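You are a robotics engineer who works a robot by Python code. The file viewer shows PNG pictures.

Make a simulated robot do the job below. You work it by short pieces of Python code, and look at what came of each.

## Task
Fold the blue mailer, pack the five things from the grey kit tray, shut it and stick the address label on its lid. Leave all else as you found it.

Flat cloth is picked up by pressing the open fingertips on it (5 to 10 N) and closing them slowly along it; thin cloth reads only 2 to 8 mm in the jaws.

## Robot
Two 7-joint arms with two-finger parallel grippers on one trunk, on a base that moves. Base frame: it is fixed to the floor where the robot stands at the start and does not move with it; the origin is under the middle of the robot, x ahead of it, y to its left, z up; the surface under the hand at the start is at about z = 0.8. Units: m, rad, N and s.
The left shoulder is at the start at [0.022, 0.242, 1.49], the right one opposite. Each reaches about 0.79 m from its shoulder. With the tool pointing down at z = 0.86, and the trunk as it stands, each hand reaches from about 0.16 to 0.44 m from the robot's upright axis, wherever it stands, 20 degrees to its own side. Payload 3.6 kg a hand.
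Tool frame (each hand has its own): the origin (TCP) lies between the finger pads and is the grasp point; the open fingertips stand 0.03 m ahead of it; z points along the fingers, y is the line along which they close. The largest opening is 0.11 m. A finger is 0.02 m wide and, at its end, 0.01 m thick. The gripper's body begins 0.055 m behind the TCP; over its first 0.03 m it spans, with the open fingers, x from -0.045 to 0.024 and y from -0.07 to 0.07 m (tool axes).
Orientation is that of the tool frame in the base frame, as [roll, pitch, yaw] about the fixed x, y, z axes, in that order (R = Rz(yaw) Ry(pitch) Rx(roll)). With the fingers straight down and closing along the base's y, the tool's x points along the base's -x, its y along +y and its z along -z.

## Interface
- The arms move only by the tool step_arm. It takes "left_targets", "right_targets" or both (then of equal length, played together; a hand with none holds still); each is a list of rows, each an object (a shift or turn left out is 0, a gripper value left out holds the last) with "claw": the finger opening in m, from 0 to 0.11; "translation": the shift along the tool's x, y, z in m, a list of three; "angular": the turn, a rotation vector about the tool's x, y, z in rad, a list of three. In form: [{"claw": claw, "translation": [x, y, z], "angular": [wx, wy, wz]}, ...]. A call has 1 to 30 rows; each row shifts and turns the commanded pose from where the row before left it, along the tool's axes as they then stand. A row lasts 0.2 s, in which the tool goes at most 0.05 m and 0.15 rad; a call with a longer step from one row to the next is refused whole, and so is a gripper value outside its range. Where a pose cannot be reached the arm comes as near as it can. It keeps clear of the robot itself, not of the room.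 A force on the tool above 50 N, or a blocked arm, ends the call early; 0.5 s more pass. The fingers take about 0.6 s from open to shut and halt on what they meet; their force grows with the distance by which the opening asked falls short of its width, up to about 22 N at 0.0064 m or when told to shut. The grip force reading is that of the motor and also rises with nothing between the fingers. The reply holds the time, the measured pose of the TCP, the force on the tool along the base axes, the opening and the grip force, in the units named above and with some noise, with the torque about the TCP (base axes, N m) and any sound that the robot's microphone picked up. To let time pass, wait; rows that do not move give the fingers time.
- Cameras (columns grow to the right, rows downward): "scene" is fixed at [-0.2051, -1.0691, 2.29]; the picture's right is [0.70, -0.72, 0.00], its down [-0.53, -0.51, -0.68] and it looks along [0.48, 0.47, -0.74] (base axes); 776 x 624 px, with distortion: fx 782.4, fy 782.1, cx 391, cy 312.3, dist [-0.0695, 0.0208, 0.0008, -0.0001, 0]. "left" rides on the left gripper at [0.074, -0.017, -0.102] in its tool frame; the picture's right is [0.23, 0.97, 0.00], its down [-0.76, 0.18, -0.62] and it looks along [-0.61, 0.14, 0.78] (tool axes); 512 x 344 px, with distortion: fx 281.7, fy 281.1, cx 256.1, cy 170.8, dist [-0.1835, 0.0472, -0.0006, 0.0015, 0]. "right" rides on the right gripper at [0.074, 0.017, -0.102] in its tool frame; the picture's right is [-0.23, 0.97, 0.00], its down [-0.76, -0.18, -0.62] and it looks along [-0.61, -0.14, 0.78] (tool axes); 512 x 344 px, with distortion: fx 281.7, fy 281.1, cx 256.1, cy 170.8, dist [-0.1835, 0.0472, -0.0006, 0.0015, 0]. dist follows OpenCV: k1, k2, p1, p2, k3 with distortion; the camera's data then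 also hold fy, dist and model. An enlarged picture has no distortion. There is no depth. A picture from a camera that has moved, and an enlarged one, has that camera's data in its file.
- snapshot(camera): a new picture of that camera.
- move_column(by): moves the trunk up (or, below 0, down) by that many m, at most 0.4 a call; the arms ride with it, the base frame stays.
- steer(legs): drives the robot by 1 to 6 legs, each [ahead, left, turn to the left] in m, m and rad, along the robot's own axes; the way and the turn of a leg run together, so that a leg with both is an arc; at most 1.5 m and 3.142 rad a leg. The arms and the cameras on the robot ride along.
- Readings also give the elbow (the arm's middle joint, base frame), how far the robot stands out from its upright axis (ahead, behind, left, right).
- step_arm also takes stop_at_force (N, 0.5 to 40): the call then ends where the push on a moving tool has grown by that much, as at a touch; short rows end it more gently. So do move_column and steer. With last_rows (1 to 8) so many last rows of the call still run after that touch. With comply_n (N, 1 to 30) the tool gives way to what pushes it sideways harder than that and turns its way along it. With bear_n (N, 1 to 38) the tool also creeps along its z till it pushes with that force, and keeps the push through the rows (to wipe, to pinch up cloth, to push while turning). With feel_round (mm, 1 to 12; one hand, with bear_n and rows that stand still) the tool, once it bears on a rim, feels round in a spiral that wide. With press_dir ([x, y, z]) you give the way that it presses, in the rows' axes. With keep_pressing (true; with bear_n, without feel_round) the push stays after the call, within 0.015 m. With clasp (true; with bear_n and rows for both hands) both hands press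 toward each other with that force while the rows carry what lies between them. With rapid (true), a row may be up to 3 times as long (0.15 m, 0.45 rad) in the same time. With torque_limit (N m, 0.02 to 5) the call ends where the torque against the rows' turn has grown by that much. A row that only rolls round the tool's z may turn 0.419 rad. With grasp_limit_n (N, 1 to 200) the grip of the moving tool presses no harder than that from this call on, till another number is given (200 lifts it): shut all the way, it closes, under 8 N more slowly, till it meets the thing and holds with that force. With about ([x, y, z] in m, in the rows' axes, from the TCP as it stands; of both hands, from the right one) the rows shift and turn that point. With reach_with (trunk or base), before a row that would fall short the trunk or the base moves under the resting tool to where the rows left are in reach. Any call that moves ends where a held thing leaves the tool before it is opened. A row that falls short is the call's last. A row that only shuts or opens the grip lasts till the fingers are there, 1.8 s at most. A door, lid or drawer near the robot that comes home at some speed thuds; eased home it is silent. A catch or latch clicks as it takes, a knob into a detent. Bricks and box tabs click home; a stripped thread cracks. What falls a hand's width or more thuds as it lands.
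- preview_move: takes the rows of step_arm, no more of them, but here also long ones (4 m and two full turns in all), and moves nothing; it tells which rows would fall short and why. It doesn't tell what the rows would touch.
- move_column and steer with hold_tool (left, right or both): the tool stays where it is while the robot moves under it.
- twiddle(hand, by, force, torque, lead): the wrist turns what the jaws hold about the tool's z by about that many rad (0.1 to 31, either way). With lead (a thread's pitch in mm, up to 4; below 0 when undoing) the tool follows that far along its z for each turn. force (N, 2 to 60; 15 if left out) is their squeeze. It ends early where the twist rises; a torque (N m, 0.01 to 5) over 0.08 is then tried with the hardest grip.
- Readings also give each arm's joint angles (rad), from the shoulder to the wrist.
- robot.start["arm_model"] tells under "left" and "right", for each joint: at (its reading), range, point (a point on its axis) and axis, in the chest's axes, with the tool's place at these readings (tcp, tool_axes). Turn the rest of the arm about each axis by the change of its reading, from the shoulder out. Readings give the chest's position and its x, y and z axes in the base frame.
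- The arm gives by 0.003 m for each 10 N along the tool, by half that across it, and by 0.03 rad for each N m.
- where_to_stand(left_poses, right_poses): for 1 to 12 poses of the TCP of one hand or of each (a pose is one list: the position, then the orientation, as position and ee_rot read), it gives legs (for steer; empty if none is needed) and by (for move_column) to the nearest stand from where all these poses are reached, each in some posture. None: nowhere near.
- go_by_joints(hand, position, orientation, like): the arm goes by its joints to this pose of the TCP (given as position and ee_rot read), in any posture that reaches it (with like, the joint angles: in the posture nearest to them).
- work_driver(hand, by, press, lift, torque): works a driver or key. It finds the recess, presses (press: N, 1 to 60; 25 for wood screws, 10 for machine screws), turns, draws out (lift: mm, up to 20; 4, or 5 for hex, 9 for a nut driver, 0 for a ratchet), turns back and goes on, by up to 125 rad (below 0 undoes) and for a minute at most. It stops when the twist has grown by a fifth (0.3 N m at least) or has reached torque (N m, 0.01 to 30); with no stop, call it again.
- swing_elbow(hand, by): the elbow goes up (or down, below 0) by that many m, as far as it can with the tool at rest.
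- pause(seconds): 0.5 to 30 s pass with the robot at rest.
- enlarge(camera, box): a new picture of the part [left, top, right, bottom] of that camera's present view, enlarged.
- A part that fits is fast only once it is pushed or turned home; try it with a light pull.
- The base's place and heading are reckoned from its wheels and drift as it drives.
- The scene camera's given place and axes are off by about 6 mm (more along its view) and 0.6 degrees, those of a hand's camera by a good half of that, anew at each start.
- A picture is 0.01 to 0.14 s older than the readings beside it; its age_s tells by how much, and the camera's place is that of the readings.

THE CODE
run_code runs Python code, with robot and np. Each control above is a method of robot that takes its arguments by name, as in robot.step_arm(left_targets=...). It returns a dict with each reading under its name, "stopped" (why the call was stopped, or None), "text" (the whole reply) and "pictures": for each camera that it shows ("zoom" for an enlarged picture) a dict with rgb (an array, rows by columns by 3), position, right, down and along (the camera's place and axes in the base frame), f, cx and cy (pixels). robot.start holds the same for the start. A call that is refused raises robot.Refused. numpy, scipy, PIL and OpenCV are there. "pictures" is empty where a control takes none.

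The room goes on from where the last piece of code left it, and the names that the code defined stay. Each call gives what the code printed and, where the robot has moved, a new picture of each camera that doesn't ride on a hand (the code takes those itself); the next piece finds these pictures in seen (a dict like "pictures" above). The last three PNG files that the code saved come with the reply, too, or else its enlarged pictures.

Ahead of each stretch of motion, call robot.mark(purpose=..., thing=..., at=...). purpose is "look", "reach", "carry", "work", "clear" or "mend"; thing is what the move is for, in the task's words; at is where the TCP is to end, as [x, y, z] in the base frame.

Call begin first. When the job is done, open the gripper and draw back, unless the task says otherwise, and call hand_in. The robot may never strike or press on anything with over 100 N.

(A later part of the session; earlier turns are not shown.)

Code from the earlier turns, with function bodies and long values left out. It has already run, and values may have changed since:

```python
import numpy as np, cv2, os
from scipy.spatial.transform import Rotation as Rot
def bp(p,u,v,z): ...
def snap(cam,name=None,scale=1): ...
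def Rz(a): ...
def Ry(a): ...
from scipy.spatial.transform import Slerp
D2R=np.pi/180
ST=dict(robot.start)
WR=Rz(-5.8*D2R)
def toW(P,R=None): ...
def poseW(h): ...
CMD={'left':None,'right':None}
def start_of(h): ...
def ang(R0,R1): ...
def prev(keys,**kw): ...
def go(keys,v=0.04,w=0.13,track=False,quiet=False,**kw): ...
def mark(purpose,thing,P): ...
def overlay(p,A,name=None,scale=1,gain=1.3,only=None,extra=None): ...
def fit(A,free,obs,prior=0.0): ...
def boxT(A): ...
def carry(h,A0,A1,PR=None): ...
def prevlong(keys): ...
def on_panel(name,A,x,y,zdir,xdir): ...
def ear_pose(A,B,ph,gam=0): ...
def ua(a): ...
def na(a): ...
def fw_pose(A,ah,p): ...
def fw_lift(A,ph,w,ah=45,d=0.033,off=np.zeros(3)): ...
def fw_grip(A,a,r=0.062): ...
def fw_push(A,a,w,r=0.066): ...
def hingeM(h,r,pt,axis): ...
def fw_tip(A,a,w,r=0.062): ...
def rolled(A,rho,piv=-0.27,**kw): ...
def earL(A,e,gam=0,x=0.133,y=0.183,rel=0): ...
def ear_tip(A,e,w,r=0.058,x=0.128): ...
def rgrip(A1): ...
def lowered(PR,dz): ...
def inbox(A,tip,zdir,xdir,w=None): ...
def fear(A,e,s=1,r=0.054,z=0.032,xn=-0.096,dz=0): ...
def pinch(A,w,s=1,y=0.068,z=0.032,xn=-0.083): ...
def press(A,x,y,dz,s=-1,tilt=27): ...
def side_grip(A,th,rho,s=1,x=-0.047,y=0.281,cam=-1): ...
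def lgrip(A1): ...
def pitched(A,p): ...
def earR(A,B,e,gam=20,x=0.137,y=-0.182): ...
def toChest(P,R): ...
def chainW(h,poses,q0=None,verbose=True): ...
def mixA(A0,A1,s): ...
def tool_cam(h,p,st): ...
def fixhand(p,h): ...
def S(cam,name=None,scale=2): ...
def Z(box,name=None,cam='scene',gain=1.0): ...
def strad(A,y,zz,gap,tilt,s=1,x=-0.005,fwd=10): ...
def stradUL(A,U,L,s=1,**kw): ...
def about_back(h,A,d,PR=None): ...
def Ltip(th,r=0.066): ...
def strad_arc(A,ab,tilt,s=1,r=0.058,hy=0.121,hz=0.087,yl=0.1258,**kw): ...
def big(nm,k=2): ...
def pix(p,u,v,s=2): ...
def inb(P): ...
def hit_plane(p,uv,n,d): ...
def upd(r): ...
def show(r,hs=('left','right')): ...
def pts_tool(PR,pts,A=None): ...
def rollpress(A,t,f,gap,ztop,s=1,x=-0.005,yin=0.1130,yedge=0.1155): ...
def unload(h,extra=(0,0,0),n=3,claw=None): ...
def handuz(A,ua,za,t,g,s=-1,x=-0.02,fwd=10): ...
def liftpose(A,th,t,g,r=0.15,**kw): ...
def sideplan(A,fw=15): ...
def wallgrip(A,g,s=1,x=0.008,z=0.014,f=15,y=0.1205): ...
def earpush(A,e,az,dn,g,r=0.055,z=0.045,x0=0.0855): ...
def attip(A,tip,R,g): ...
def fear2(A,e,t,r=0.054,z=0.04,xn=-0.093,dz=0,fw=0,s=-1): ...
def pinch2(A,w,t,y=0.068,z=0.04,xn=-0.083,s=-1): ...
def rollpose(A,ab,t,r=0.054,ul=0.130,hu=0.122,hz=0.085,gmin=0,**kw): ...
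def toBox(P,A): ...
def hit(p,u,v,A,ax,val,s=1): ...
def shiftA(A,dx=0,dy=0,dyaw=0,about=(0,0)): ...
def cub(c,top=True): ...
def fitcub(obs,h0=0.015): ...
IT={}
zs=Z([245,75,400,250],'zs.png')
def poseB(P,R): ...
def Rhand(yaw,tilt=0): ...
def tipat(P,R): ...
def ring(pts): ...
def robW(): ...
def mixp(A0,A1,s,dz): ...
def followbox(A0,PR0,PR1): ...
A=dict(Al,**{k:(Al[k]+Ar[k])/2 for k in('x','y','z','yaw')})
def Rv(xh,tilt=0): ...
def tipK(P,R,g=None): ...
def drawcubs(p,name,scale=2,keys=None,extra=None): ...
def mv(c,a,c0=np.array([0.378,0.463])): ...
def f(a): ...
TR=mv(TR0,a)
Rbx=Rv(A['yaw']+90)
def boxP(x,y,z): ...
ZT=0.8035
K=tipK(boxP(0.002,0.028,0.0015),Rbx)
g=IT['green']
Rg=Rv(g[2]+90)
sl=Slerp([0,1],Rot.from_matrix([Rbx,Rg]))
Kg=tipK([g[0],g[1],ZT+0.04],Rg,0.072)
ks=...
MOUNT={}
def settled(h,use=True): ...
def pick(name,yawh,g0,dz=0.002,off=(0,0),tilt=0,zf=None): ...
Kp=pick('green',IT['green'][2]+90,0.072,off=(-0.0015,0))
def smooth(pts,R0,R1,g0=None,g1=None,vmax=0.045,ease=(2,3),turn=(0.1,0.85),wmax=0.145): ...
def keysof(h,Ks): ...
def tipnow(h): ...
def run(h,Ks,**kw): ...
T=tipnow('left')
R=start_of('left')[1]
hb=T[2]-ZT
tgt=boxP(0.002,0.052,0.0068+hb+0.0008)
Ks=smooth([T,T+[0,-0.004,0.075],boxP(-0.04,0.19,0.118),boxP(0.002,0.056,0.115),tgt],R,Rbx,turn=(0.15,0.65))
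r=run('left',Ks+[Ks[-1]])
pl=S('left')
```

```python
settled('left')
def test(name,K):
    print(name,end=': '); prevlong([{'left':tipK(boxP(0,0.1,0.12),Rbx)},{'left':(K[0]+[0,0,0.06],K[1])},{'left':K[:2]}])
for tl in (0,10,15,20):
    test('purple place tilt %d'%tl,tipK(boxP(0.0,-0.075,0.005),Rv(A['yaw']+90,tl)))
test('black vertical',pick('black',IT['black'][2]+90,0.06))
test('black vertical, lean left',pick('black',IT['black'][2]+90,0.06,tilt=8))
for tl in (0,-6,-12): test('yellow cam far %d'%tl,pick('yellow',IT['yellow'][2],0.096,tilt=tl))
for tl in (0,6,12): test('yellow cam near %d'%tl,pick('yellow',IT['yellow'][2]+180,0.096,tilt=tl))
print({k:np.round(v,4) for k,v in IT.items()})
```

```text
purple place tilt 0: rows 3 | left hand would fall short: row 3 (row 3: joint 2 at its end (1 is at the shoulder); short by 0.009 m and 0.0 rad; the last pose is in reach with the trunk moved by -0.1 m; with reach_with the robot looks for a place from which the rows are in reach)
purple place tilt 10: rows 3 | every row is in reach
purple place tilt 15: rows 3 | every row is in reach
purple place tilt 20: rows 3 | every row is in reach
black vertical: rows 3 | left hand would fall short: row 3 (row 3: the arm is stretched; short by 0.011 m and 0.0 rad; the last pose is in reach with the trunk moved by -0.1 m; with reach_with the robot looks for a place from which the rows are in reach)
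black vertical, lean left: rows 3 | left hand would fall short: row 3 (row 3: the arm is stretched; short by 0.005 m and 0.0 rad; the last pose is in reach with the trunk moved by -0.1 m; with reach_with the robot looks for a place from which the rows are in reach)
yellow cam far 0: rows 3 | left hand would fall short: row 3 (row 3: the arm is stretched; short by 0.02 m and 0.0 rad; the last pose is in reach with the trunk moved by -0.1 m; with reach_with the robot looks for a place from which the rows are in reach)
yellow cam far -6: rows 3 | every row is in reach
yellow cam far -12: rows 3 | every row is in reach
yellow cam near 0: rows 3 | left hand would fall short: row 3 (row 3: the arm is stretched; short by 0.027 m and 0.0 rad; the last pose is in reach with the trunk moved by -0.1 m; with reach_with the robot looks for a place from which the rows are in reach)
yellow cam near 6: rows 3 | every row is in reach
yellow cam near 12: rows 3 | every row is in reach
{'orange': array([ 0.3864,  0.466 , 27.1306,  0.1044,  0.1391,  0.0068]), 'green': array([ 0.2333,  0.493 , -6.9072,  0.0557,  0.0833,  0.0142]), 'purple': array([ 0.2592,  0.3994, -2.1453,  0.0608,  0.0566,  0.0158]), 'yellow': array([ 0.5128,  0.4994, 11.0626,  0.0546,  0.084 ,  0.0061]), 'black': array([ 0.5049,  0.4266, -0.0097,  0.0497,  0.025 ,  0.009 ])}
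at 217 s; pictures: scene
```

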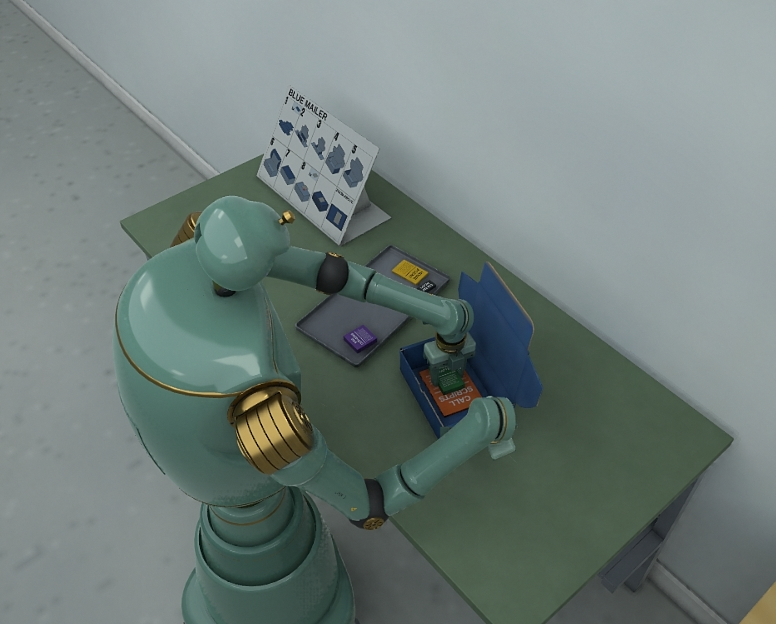

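```python
def leave_and_hover(name,K,g_rel,g_to,thing_from,thing_to,via,hz=0.03,turn=(0.3,0.85)):
    settled('left'); P,R=start_of('left'); T=tipnow('left'); Tk=K[0]+0.03*K[1][:,2]
    mark('clear',thing_from,P+[0,0,0.1])
    go([{'left':(P,R,g_rel),'n':1}],track=True,quiet=True)
    Ks=smooth([T,[T[0],T[1],0.912]]+via+[Tk+[0,0,hz]],R,K[1],g_rel,g_to,turn=turn)
    mark('reach',thing_to,K[0])
    return run('left',Ks+[Ks[-1]])
Kp=pick('purple',IT['purple'][2]+90,0.076,tilt=12,off=(-0.0015,0))
r=leave_and_hover('purple',Kp,0.066,0.076,'headset adapter','ear cushions',[boxP(-0.045,0.15,0.112),np.array([0.26,0.385,0.875])])
print(Kp[0]+[0,0,0.03],settled('left')[0])
pl=S('left'); drawcubs(pl,'l.png',2)
```

```text
t 220.0 stopped: None
  left p [0.2598 0.4054 0.8658] z [-0.01 -0.21 -0.98] F [-0.5  0.1  0.3] T [0.03 0.04 0.01] gap 0.0763 g 0.1 q [ 0.48  0.95 -0.78  1.99  1.53 -1.64 -0.04]
[0.258  0.4057 0.8667] [0.2608 0.4038 0.8662]
at 220 s; pictures: scene, l.png
```

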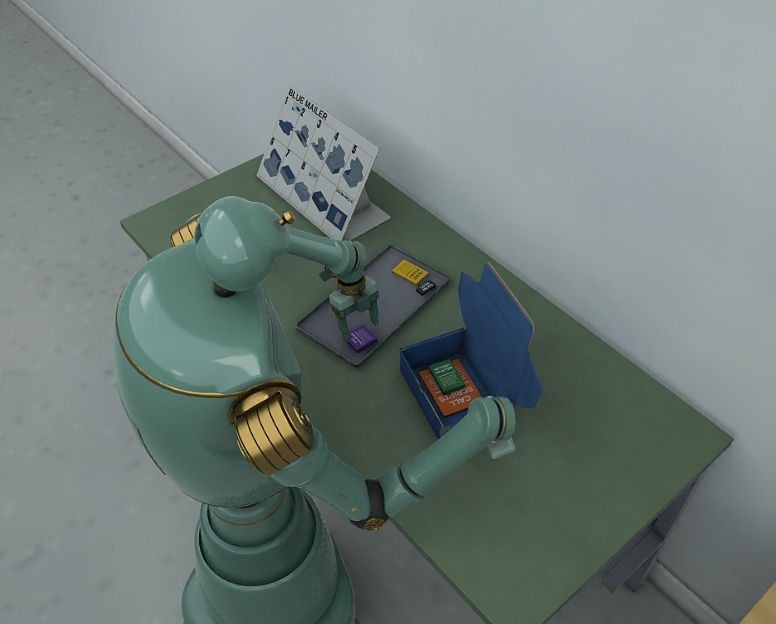

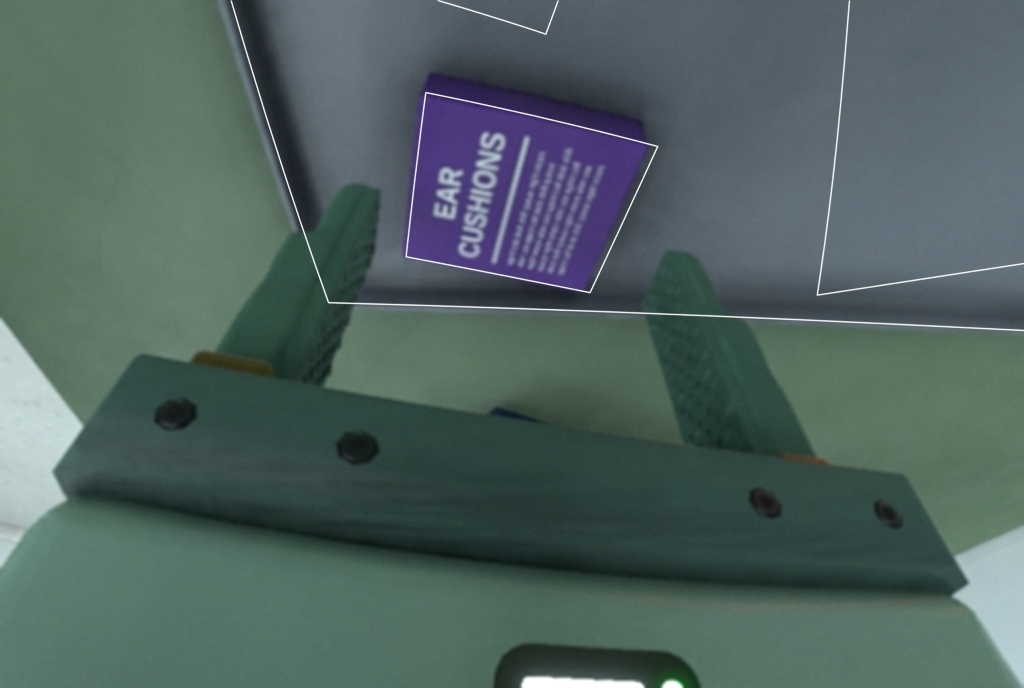

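```python
def grab(K,thing):
    settled('left'); mark('reach',thing,K[0]); R=K[1]
    return go([{'left':(K[0]+[0,0,0.014],R,K[2]),'n':1},{'left':(K[0]+[0,0,0.003],R,K[2]),'n':1},{'left':K,'n':1},{'left':(K[0],R,0.0),'n':1,'snap':True},{'left':(K[0],R,0.0),'n':1,'snap':True}])
Kp=pick('purple',IT['purple'][2]+90,0.076,tilt=12)
r=grab(Kp,'ear cushions')
if 0.056<ST['left_finger_gap']<0.064:
    settled('left'); T=tipnow('left'); R=start_of('left')[1]; hb=T[2]-ZT; dy=T[1]-IT['purple'][1]; print(hb,dy)
    R1=Rv(A['yaw']+90,12); tgt=boxP(0.002,-0.074+dy,hb+0.0008)
    Ks=smooth([T,T+[0,-0.004,0.085],boxP(-0.035,0.16,0.12),boxP(0.0,-0.062,0.115),tgt+[0,0,0.04],tgt],R,R1,turn=(0.15,0.55))
    prev(keysof('left',Ks),v=0.0499,w=0.1499)
    mark('carry','ear cushions',Ks[-1][0])
    r=run('left',Ks+[Ks[-1]])
    print(toBox(poseW('left')[0]+0.03*R1[:,2],A))
pl=S('left'); overlay(pl,A,'l.png',scale=2)
```

```text
t 221.8 stopped: None
  left p [0.2588 0.4088 0.8369] z [-0.01 -0.2  -0.98] F [-0.1  0.7  0.7] T [-0.01 -0.    0.  ] gap 0.06 g 22.2 q [ 0.44  0.92 -0.8   1.93  1.45 -1.57 -0.1 ]
0.004049492798976484 0.004310583772054122
rows 15 | every row is in reach
t 225.3 stopped: None
  left p [0.3023 0.0549 0.836 ] z [-0.06 -0.2  -0.98] F [-0.1  0.3  1.1] T [0.03 0.01 0.  ] gap 0.06 g 21.9 q [ 1.04 -0.19 -1.08  0.67  1.33 -1.51 -0.39]
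[ 0.0044 -0.0719  0.0047]
at 225 s; pictures: scene, l.png
```

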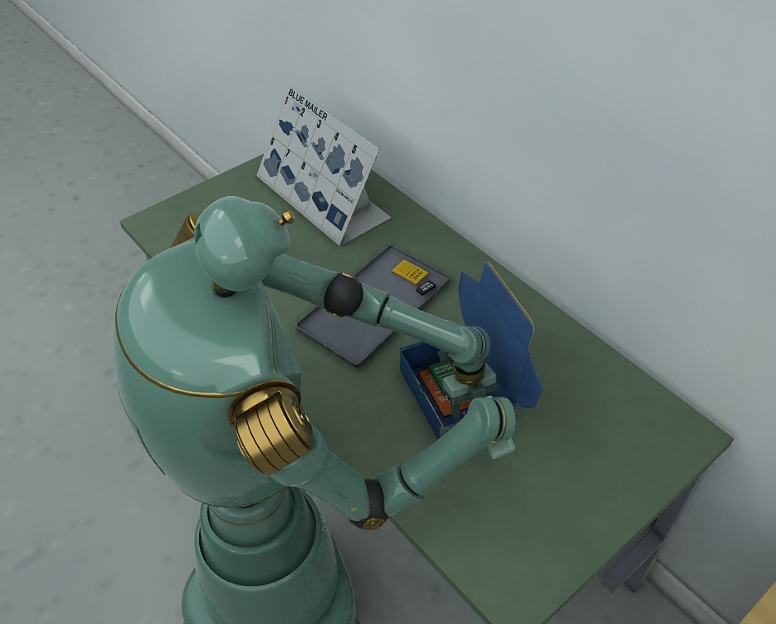

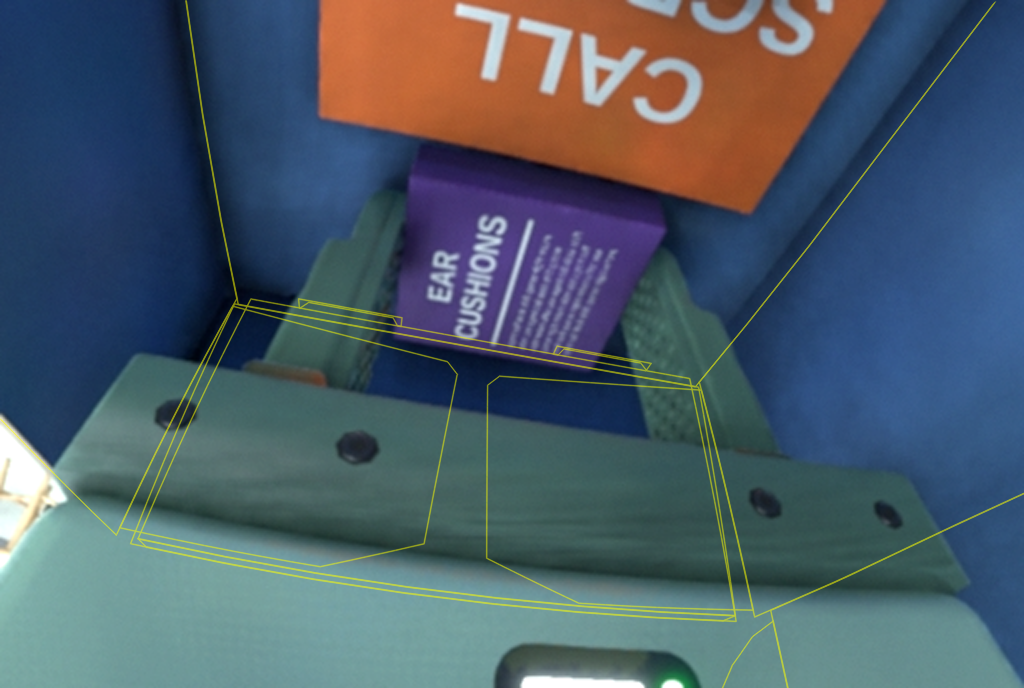

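```python
print('purple right edge',hit(pl,394,337,A,2,0.0158,2),hit(pl,602,372,A,2,0.0158,2),'corner',hit(pl,228,297,A,2,0,2))
b=IT['black']; Rk=Rz(b[2]*D2R)@Ry(-3*D2R)@Rv(90,10)
print(np.round(Rk,3))
Kb=tipK([b[0],b[1],ZT+0.0046],Rk,0.061)
prevlong([{'left':tipK(boxP(0,0.1,0.12),Rbx)},{'left':(Kb[0]+[0,0,0.04],Rk)},{'left':(Kb[0]-[0,0,0.002],Rk)}])
```

```text
purple right edge [-0.0261 -0.1053  0.0158] [ 0.0375 -0.1043  0.0158] corner [-0.0845 -0.1203  0.    ]
[[ 0.009  0.999  0.052]
 [ 0.985 -0.    -0.174]
 [-0.173  0.052 -0.983]]
rows 3 | every row is in reach
at 225 s; pictures: scene
```

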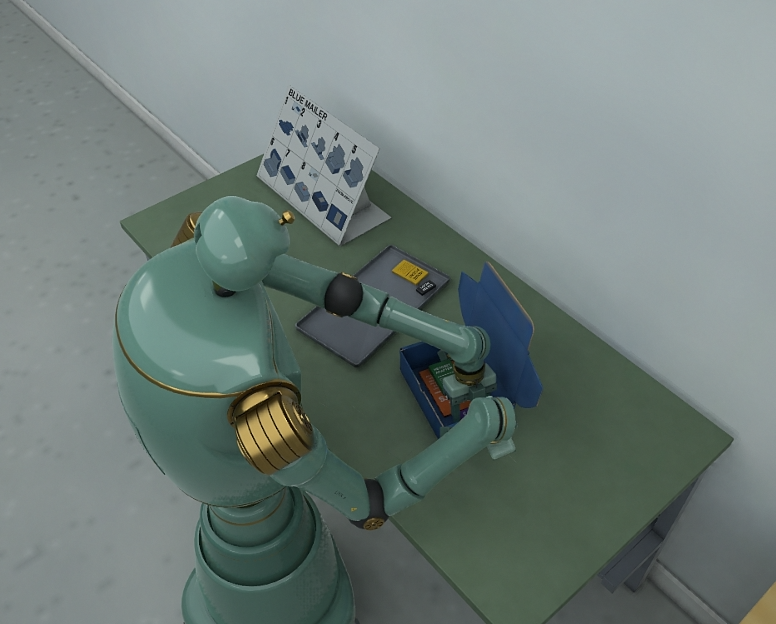

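```python
r=leave_and_hover('black',Kb,0.070,0.061,'ear cushions','login token',[boxP(-0.008,0.13,0.114),boxP(-0.002,0.255,0.095),boxP(0.075,0.34,0.055)],hz=0.025,turn=(0.45,0.9))
print(Kb[0]+[0,0,0.025],settled('left')[0])
pl=S('left'); drawcubs(pl,'l.png',3,keys=['black','yellow','tray'])
```

```text
t 229.9 stopped: None
  left p [0.5063 0.4333 0.8636] z [ 0.05 -0.17 -0.98] F [-0.9 -0.4  0.1] T [ 0.03 -0.02 -0.04] gap 0.0614 g 0.2 q [ 1.05  0.48 -0.71  0.68  1.47 -1.62 -0.81]
[0.5034 0.4318 0.8626] [0.5055 0.4338 0.8652]
at 230 s; pictures: scene, l.png
```

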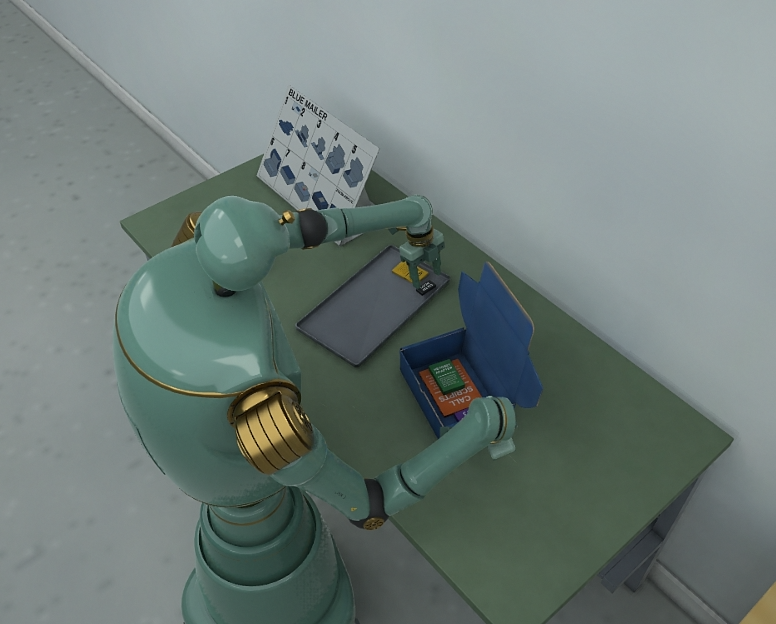

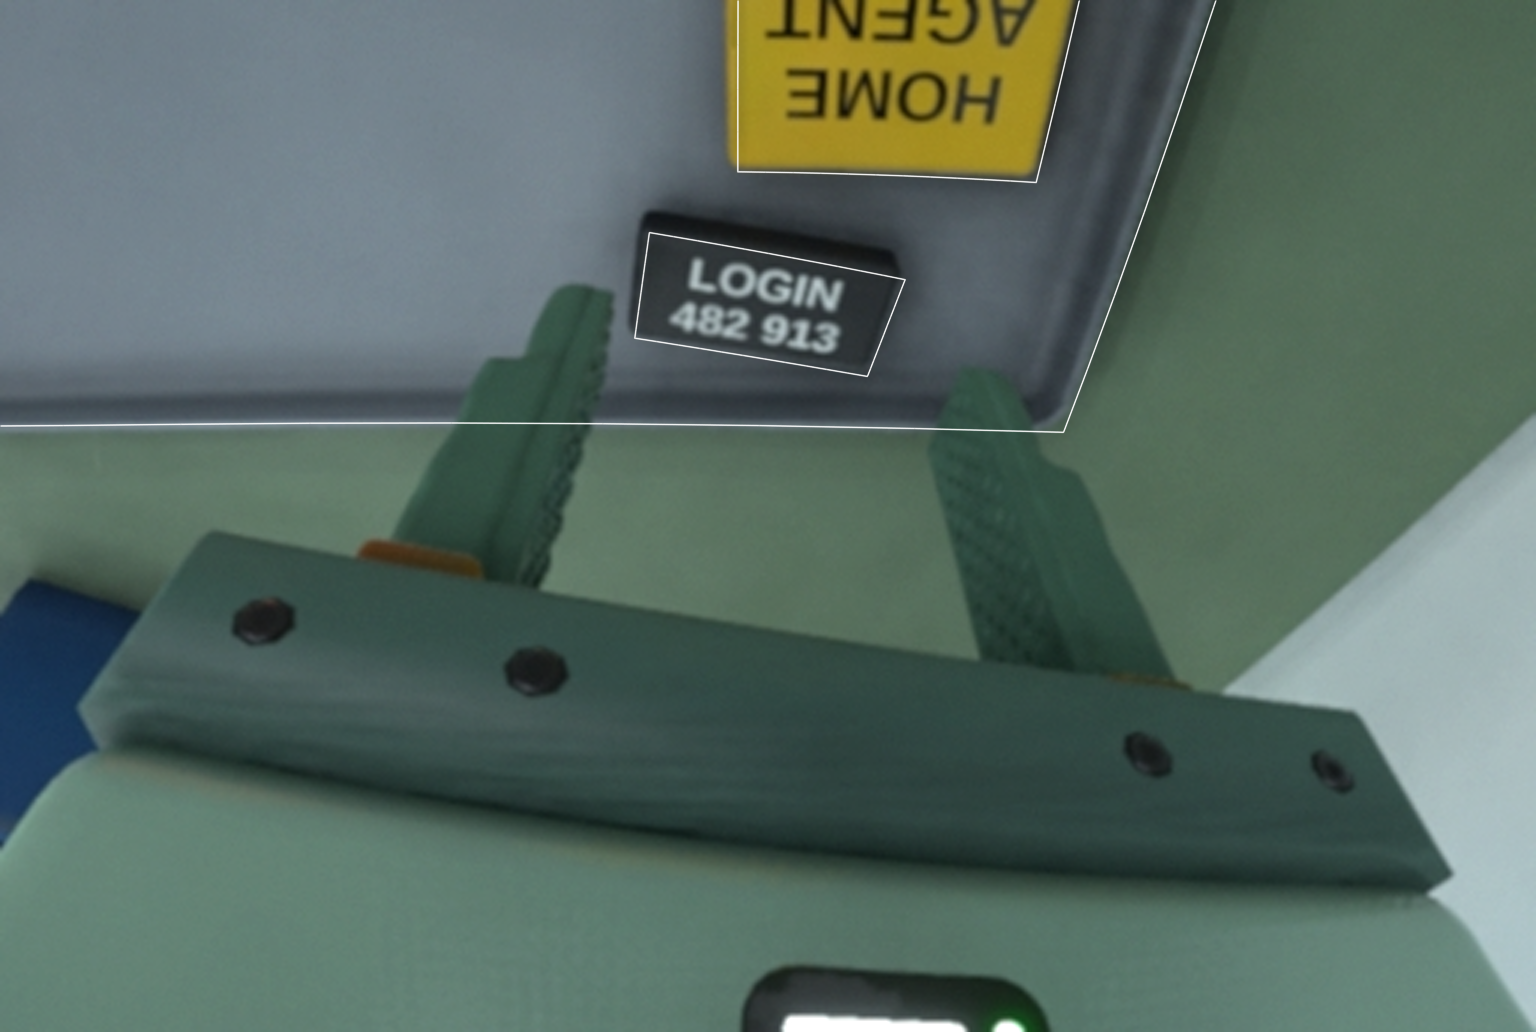

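```python
settled('left'); best=None
for fw,ln in [(1.2,6),(2,4),(2,7),(2.5,6),(3,6),(3,10)]:
    Rk=Rz(b[2]*D2R)@Ry(-fw*D2R)@Rv(90,ln); low=0.009*np.sin(ln*D2R)+0.037*np.sin(fw*D2R)
    K=tipK([b[0],b[1]+0.0005,ZT+low+0.0006],Rk,0.061)
    r=prev([{'left':(K[0]-[0,0,0.002],Rk),'n':2}])
    if 'every row' in r['text']: best=K; print(fw,ln); break
Kb=best; Rk=Kb[1]
mark('reach','login token',Kb[0])
r=go([{'left':(Kb[0]+[0,0,0.012],Rk,0.061),'n':1},{'left':(Kb[0]+[0,0,0.003],Rk,0.061),'n':1},{'left':Kb,'n':2}])
print(Kb[0],settled('left')[0])
pl=S('left'); drawcubs(pl,'l.png',3,keys=['black','yellow','tray'])
```

```text
rows 2 | every row is in reach
1.2 6
t 231.5 stopped: None
  left p [0.5043 0.4282 0.8361] z [ 0.02 -0.11 -0.99] F [ 0.3 -0.8  1.1] T [-0.    0.03  0.04] gap 0.0612 g 0.0 q [ 1.11  0.36 -0.75  0.43  1.38 -1.52 -0.91]
[0.5043 0.4302 0.8356] [0.5035 0.4294 0.8358]
at 232 s; pictures: scene, l.png
```

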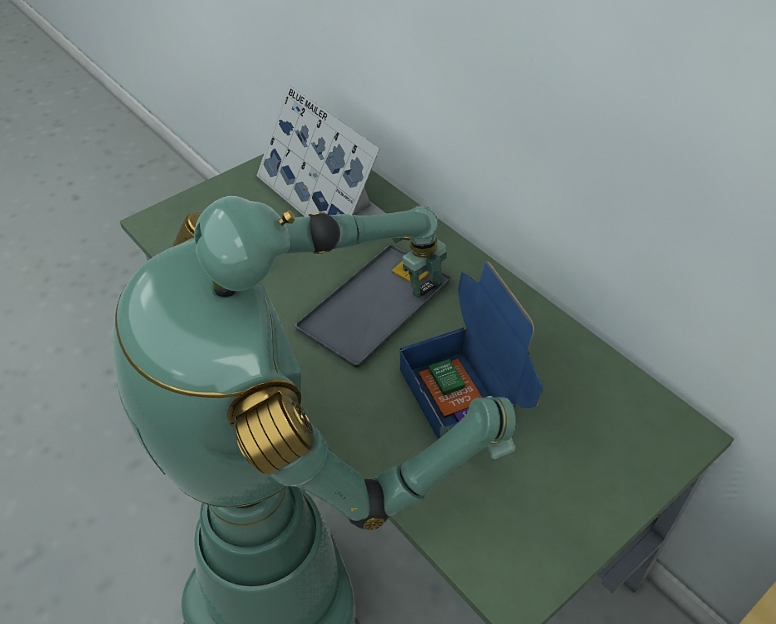

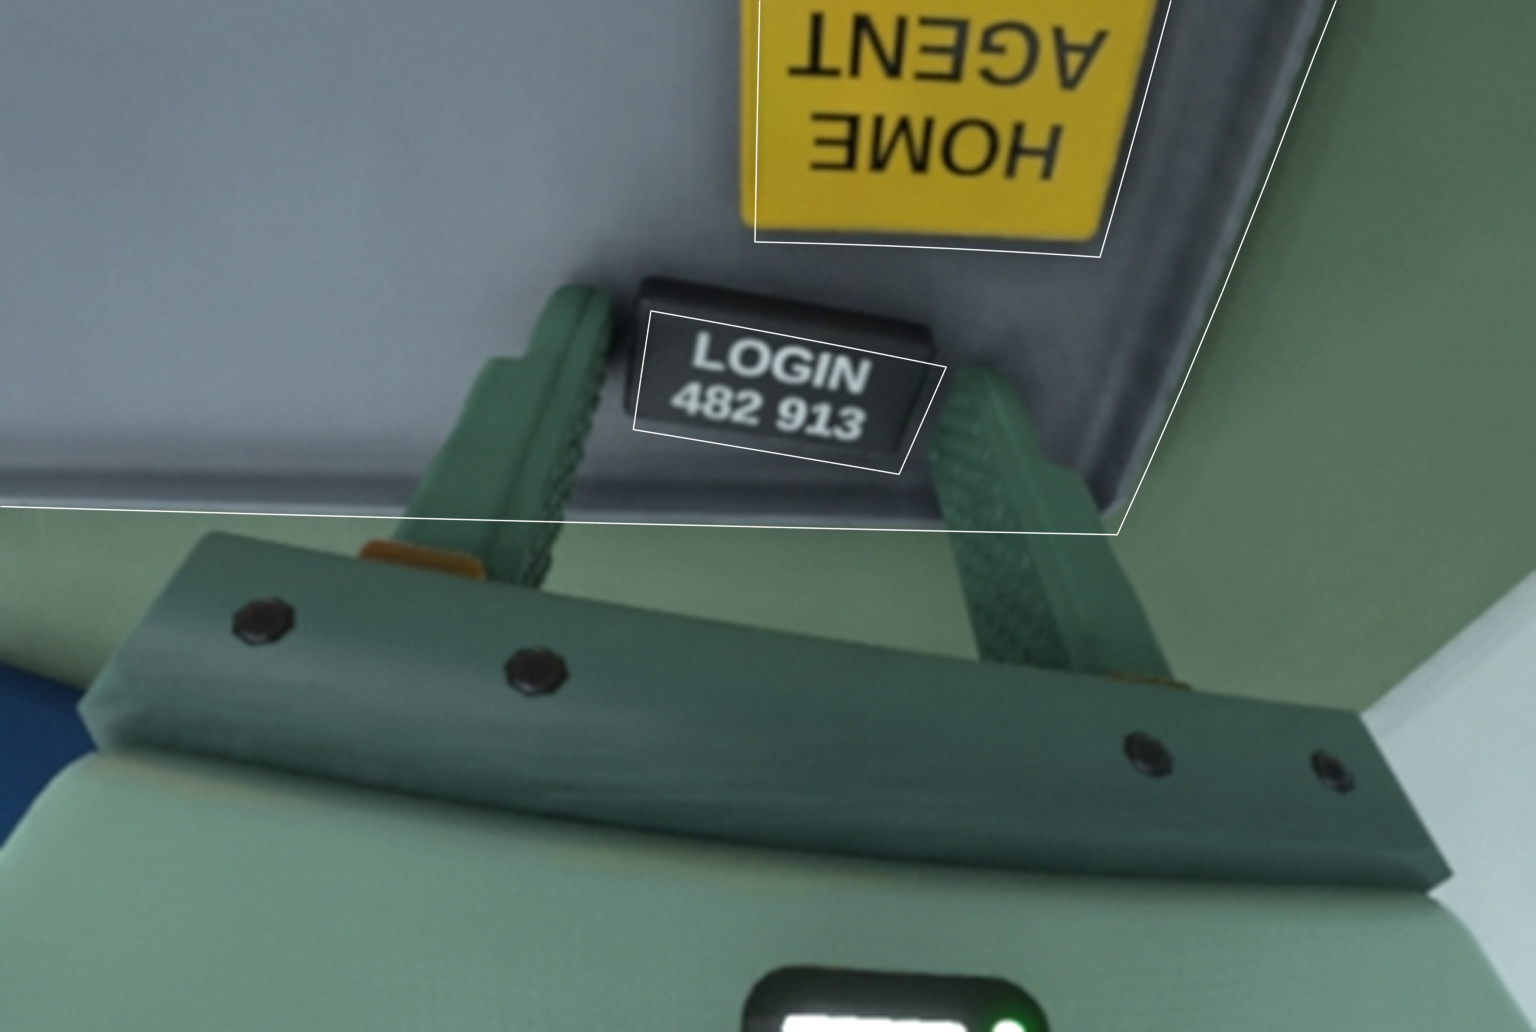

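```python
settled('left'); P,R=start_of('left')
r=go([{'left':(P,R,0.0),'n':2,'snap':True}])
if 0.046<ST['left_finger_gap']<0.053:
    settled('left'); T=tipnow('left'); R=start_of('left')[1]; hb=T[2]-ZT; print(hb)
    R1=Rz((A['yaw']-b[2])*D2R)@R; tgt=boxP(0.002,-0.019,0.0068+hb+0.001)
    Ks=smooth([T,T+[-0.003,0,0.05],boxP(-0.002,0.26,0.10),boxP(-0.006,0.13,0.116),boxP(0.0,-0.012,0.112),tgt],R,R1,turn=(0.1,0.5))
    prev(keysof('left',Ks),v=0.0499,w=0.1499)
    mark('carry','login token',Ks[-1][0])
    r=run('left',Ks+[Ks[-1]])
    print(toBox(poseW('left')[0]+0.03*R1[:,2],A))
pl=S('left'); overlay(pl,A,'l.png',scale=2)
```

```text
t 232.7 stopped: None
  left p [0.5038 0.4298 0.8369] z [ 0.03 -0.1  -0.99] F [-0.7 -0.1  2.1] T [-0.02  0.01  0.01] gap 0.0511 g 21.7 q [ 1.11  0.37 -0.76  0.44  1.38 -1.52 -0.9 ]
0.0016482504541984744
rows 15 | every row is in reach
t 236.0 stopped: None
  left p [0.3134 0.1041 0.8428] z [-0.01 -0.11 -0.99] F [1.2 0.1 3. ] T [ 0.03  0.02 -0.01] gap 0.0515 g 22.0 q [ 0.99 -0.04 -1.08  0.93  1.32 -1.7  -0.23]
[ 0.0012 -0.0186  0.011 ]
at 236 s; pictures: scene, l.png
```

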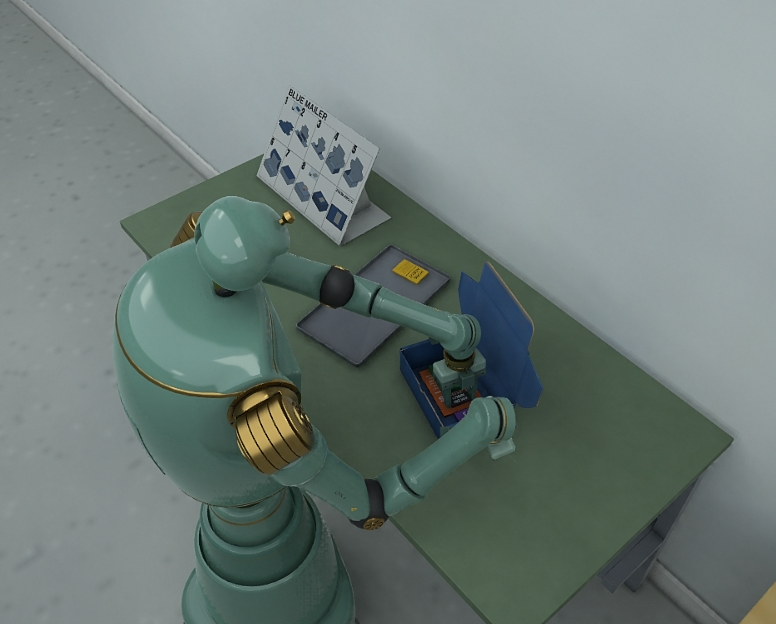

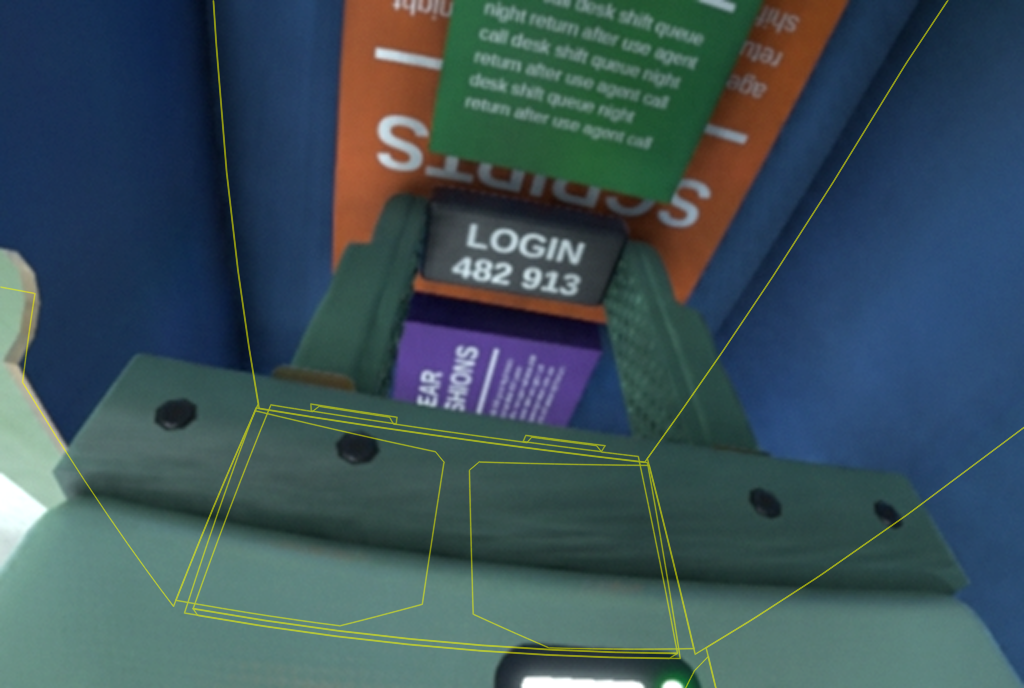

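```python
print('sign foot',bp(zs,452,613,0.8),bp(zs,635,512,0.8),bp(zs,154,364,0.8))
y=IT['yellow']; y[1]+=0.002
Ky=pick('yellow',y[2],0.099,tilt=-7,dz=0.0005)
settled('left'); prevlong([{'left':tipK(boxP(0,0.1,0.12),Rbx)},{'left':(Ky[0]+[0,0,0.04],Ky[1])},{'left':(Ky[0]-[0,0,0.003],Ky[1])}])
r=leave_and_hover('yellow',Ky,0.061,0.099,'login token','home agent badge',[boxP(-0.01,0.13,0.114),boxP(-0.01,0.27,0.10),boxP(0.06,0.40,0.06)],hz=0.025,turn=(0.42,0.92))
print(Ky[0]+[0,0,0.025],settled('left')[0])
pl=S('left'); drawcubs(pl,'l.png',3,keys=['yellow','tray'])
```

```text
sign foot [0.427 0.707 0.8  ] [0.616  0.7073 0.8   ] [0.4223 1.1254 0.8   ]
rows 3 | every row is in reach
t 241.3 stopped: None
  left p [0.511  0.5002 0.8584] z [ 0.12  0.02 -0.99] F [ 0.2 -0.5 -0.6] T [0.03 0.   0.03] gap 0.0991 g 0.1 q [ 0.99  0.56 -0.71  0.77  1.29 -1.61 -2.15]
[0.5092 0.5007 0.8599] [0.5086 0.5003 0.858 ]
at 241 s; pictures: scene, l.png
```

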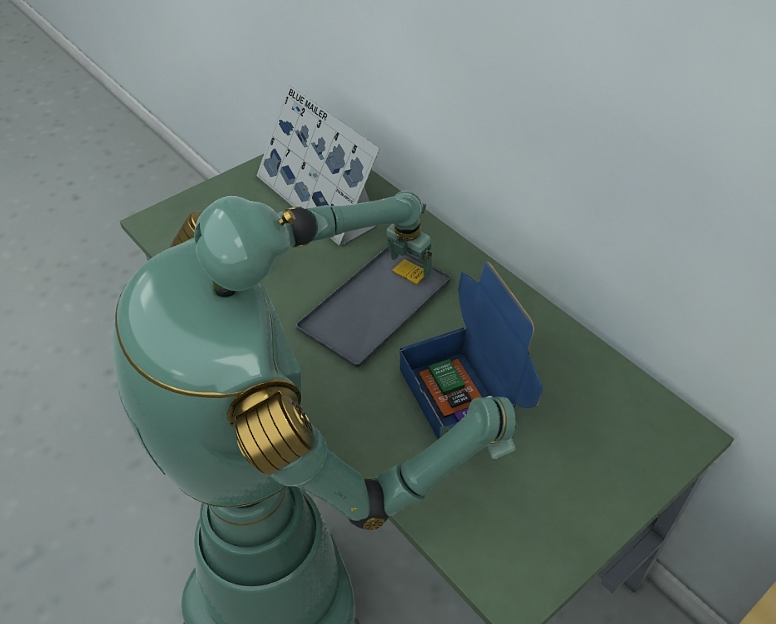

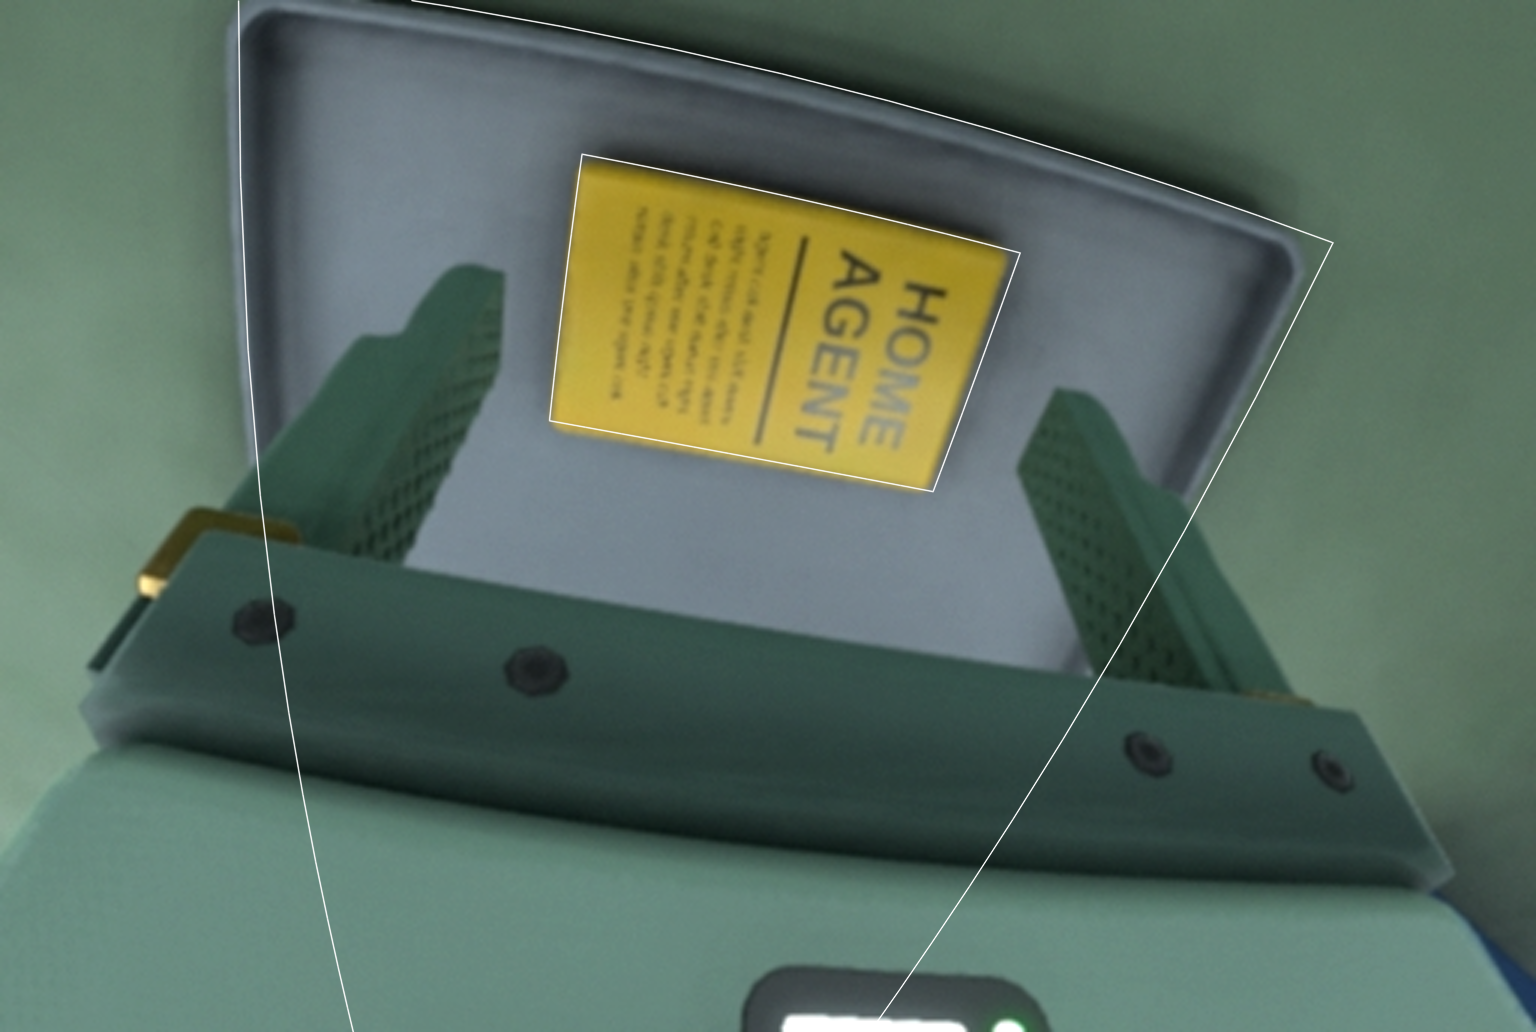

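```python
settled('left'); Ry_=Ky[1]; Ky=(Ky[0]+[-0.001,0,0],Ry_,0.099)
mark('reach','home agent badge',Ky[0])
r=go([{'left':(Ky[0]-[0,0,0.005],Ry_,0.099),'n':6}],stop_at_force=2.5)
settled('left'); P,R=start_of('left'); print('tip',tipnow('left'))
r=go([{'left':(P-[0,0,0.0003],R,0.0),'n':2,'snap':True}])
if 0.080<ST['left_finger_gap']<0.088:
    settled('left'); T=tipnow('left'); R=start_of('left')[1]; hb=max(T[2]-ZT,0.0012); print(hb)
    R1=Rz((A['yaw']+90-y[2])*D2R)@R; tgt=boxP(0.002,0.053,0.0068+0.0142+hb+0.0015)
    Ks=smooth([T,T+[-0.003,0,0.05],boxP(-0.005,0.30,0.10),boxP(-0.008,0.16,0.118),boxP(0.0,0.056,0.112),tgt],R,R1,turn=(0.08,0.6))
    prev(keysof('left',Ks),v=0.0499,w=0.1499)
    mark('carry','home agent badge',Ks[-1][0])
    r=run('left',Ks+[Ks[-1]])
    print(toBox(poseW('left')[0]+0.03*R1[:,2],A))
pl=S('left'); overlay(pl,A,'l.png',scale=2)
```

```text
>> stopped in row 6 (left hand): the force on the tool changed by as much as was asked; the commanded pose now lies on the row's line, as far along as the tool got
t 243.2 stopped: stopped in row 6 (left hand): the force on the tool changed by as much as was asked; the commanded pose now lies on the row's line, as far along as the tool got
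  left p [0.5099 0.4991 0.8353] z [ 0.12  0.03 -0.99] F [0.4 0.9 1.4] T [-0.03  0.02  0.01] gap 0.0991 g 0.2 q [ 0.99  0.52 -0.72  0.67  1.24 -1.52 -2.22]
tip [0.5133 0.501  0.8051]
t 244.1 stopped: None
  left p [0.5102 0.4995 0.8356] z [ 0.12  0.03 -0.99] F [-0.7  0.1  0.1] T [ 0.02  0.   -0.01] gap 0.083 g 22.6 q [ 1.    0.52 -0.72  0.67  1.25 -1.52 -2.22]
0.0013655265582240839
rows 17 | every row is in reach
t 247.9 stopped: None
  left p [0.3353 0.1666 0.8583] z [ 0.04  0.12 -0.99] F [-0.9  1.9  9.7] T [-0.01 -0.03  0.05] gap 0.083 g 21.5 q [ 1.01  0.03 -1.09  1.01  1.38 -2.01 -0.07]
[0.0029 0.0545 0.0265]
at 248 s; pictures: scene, l.png
```

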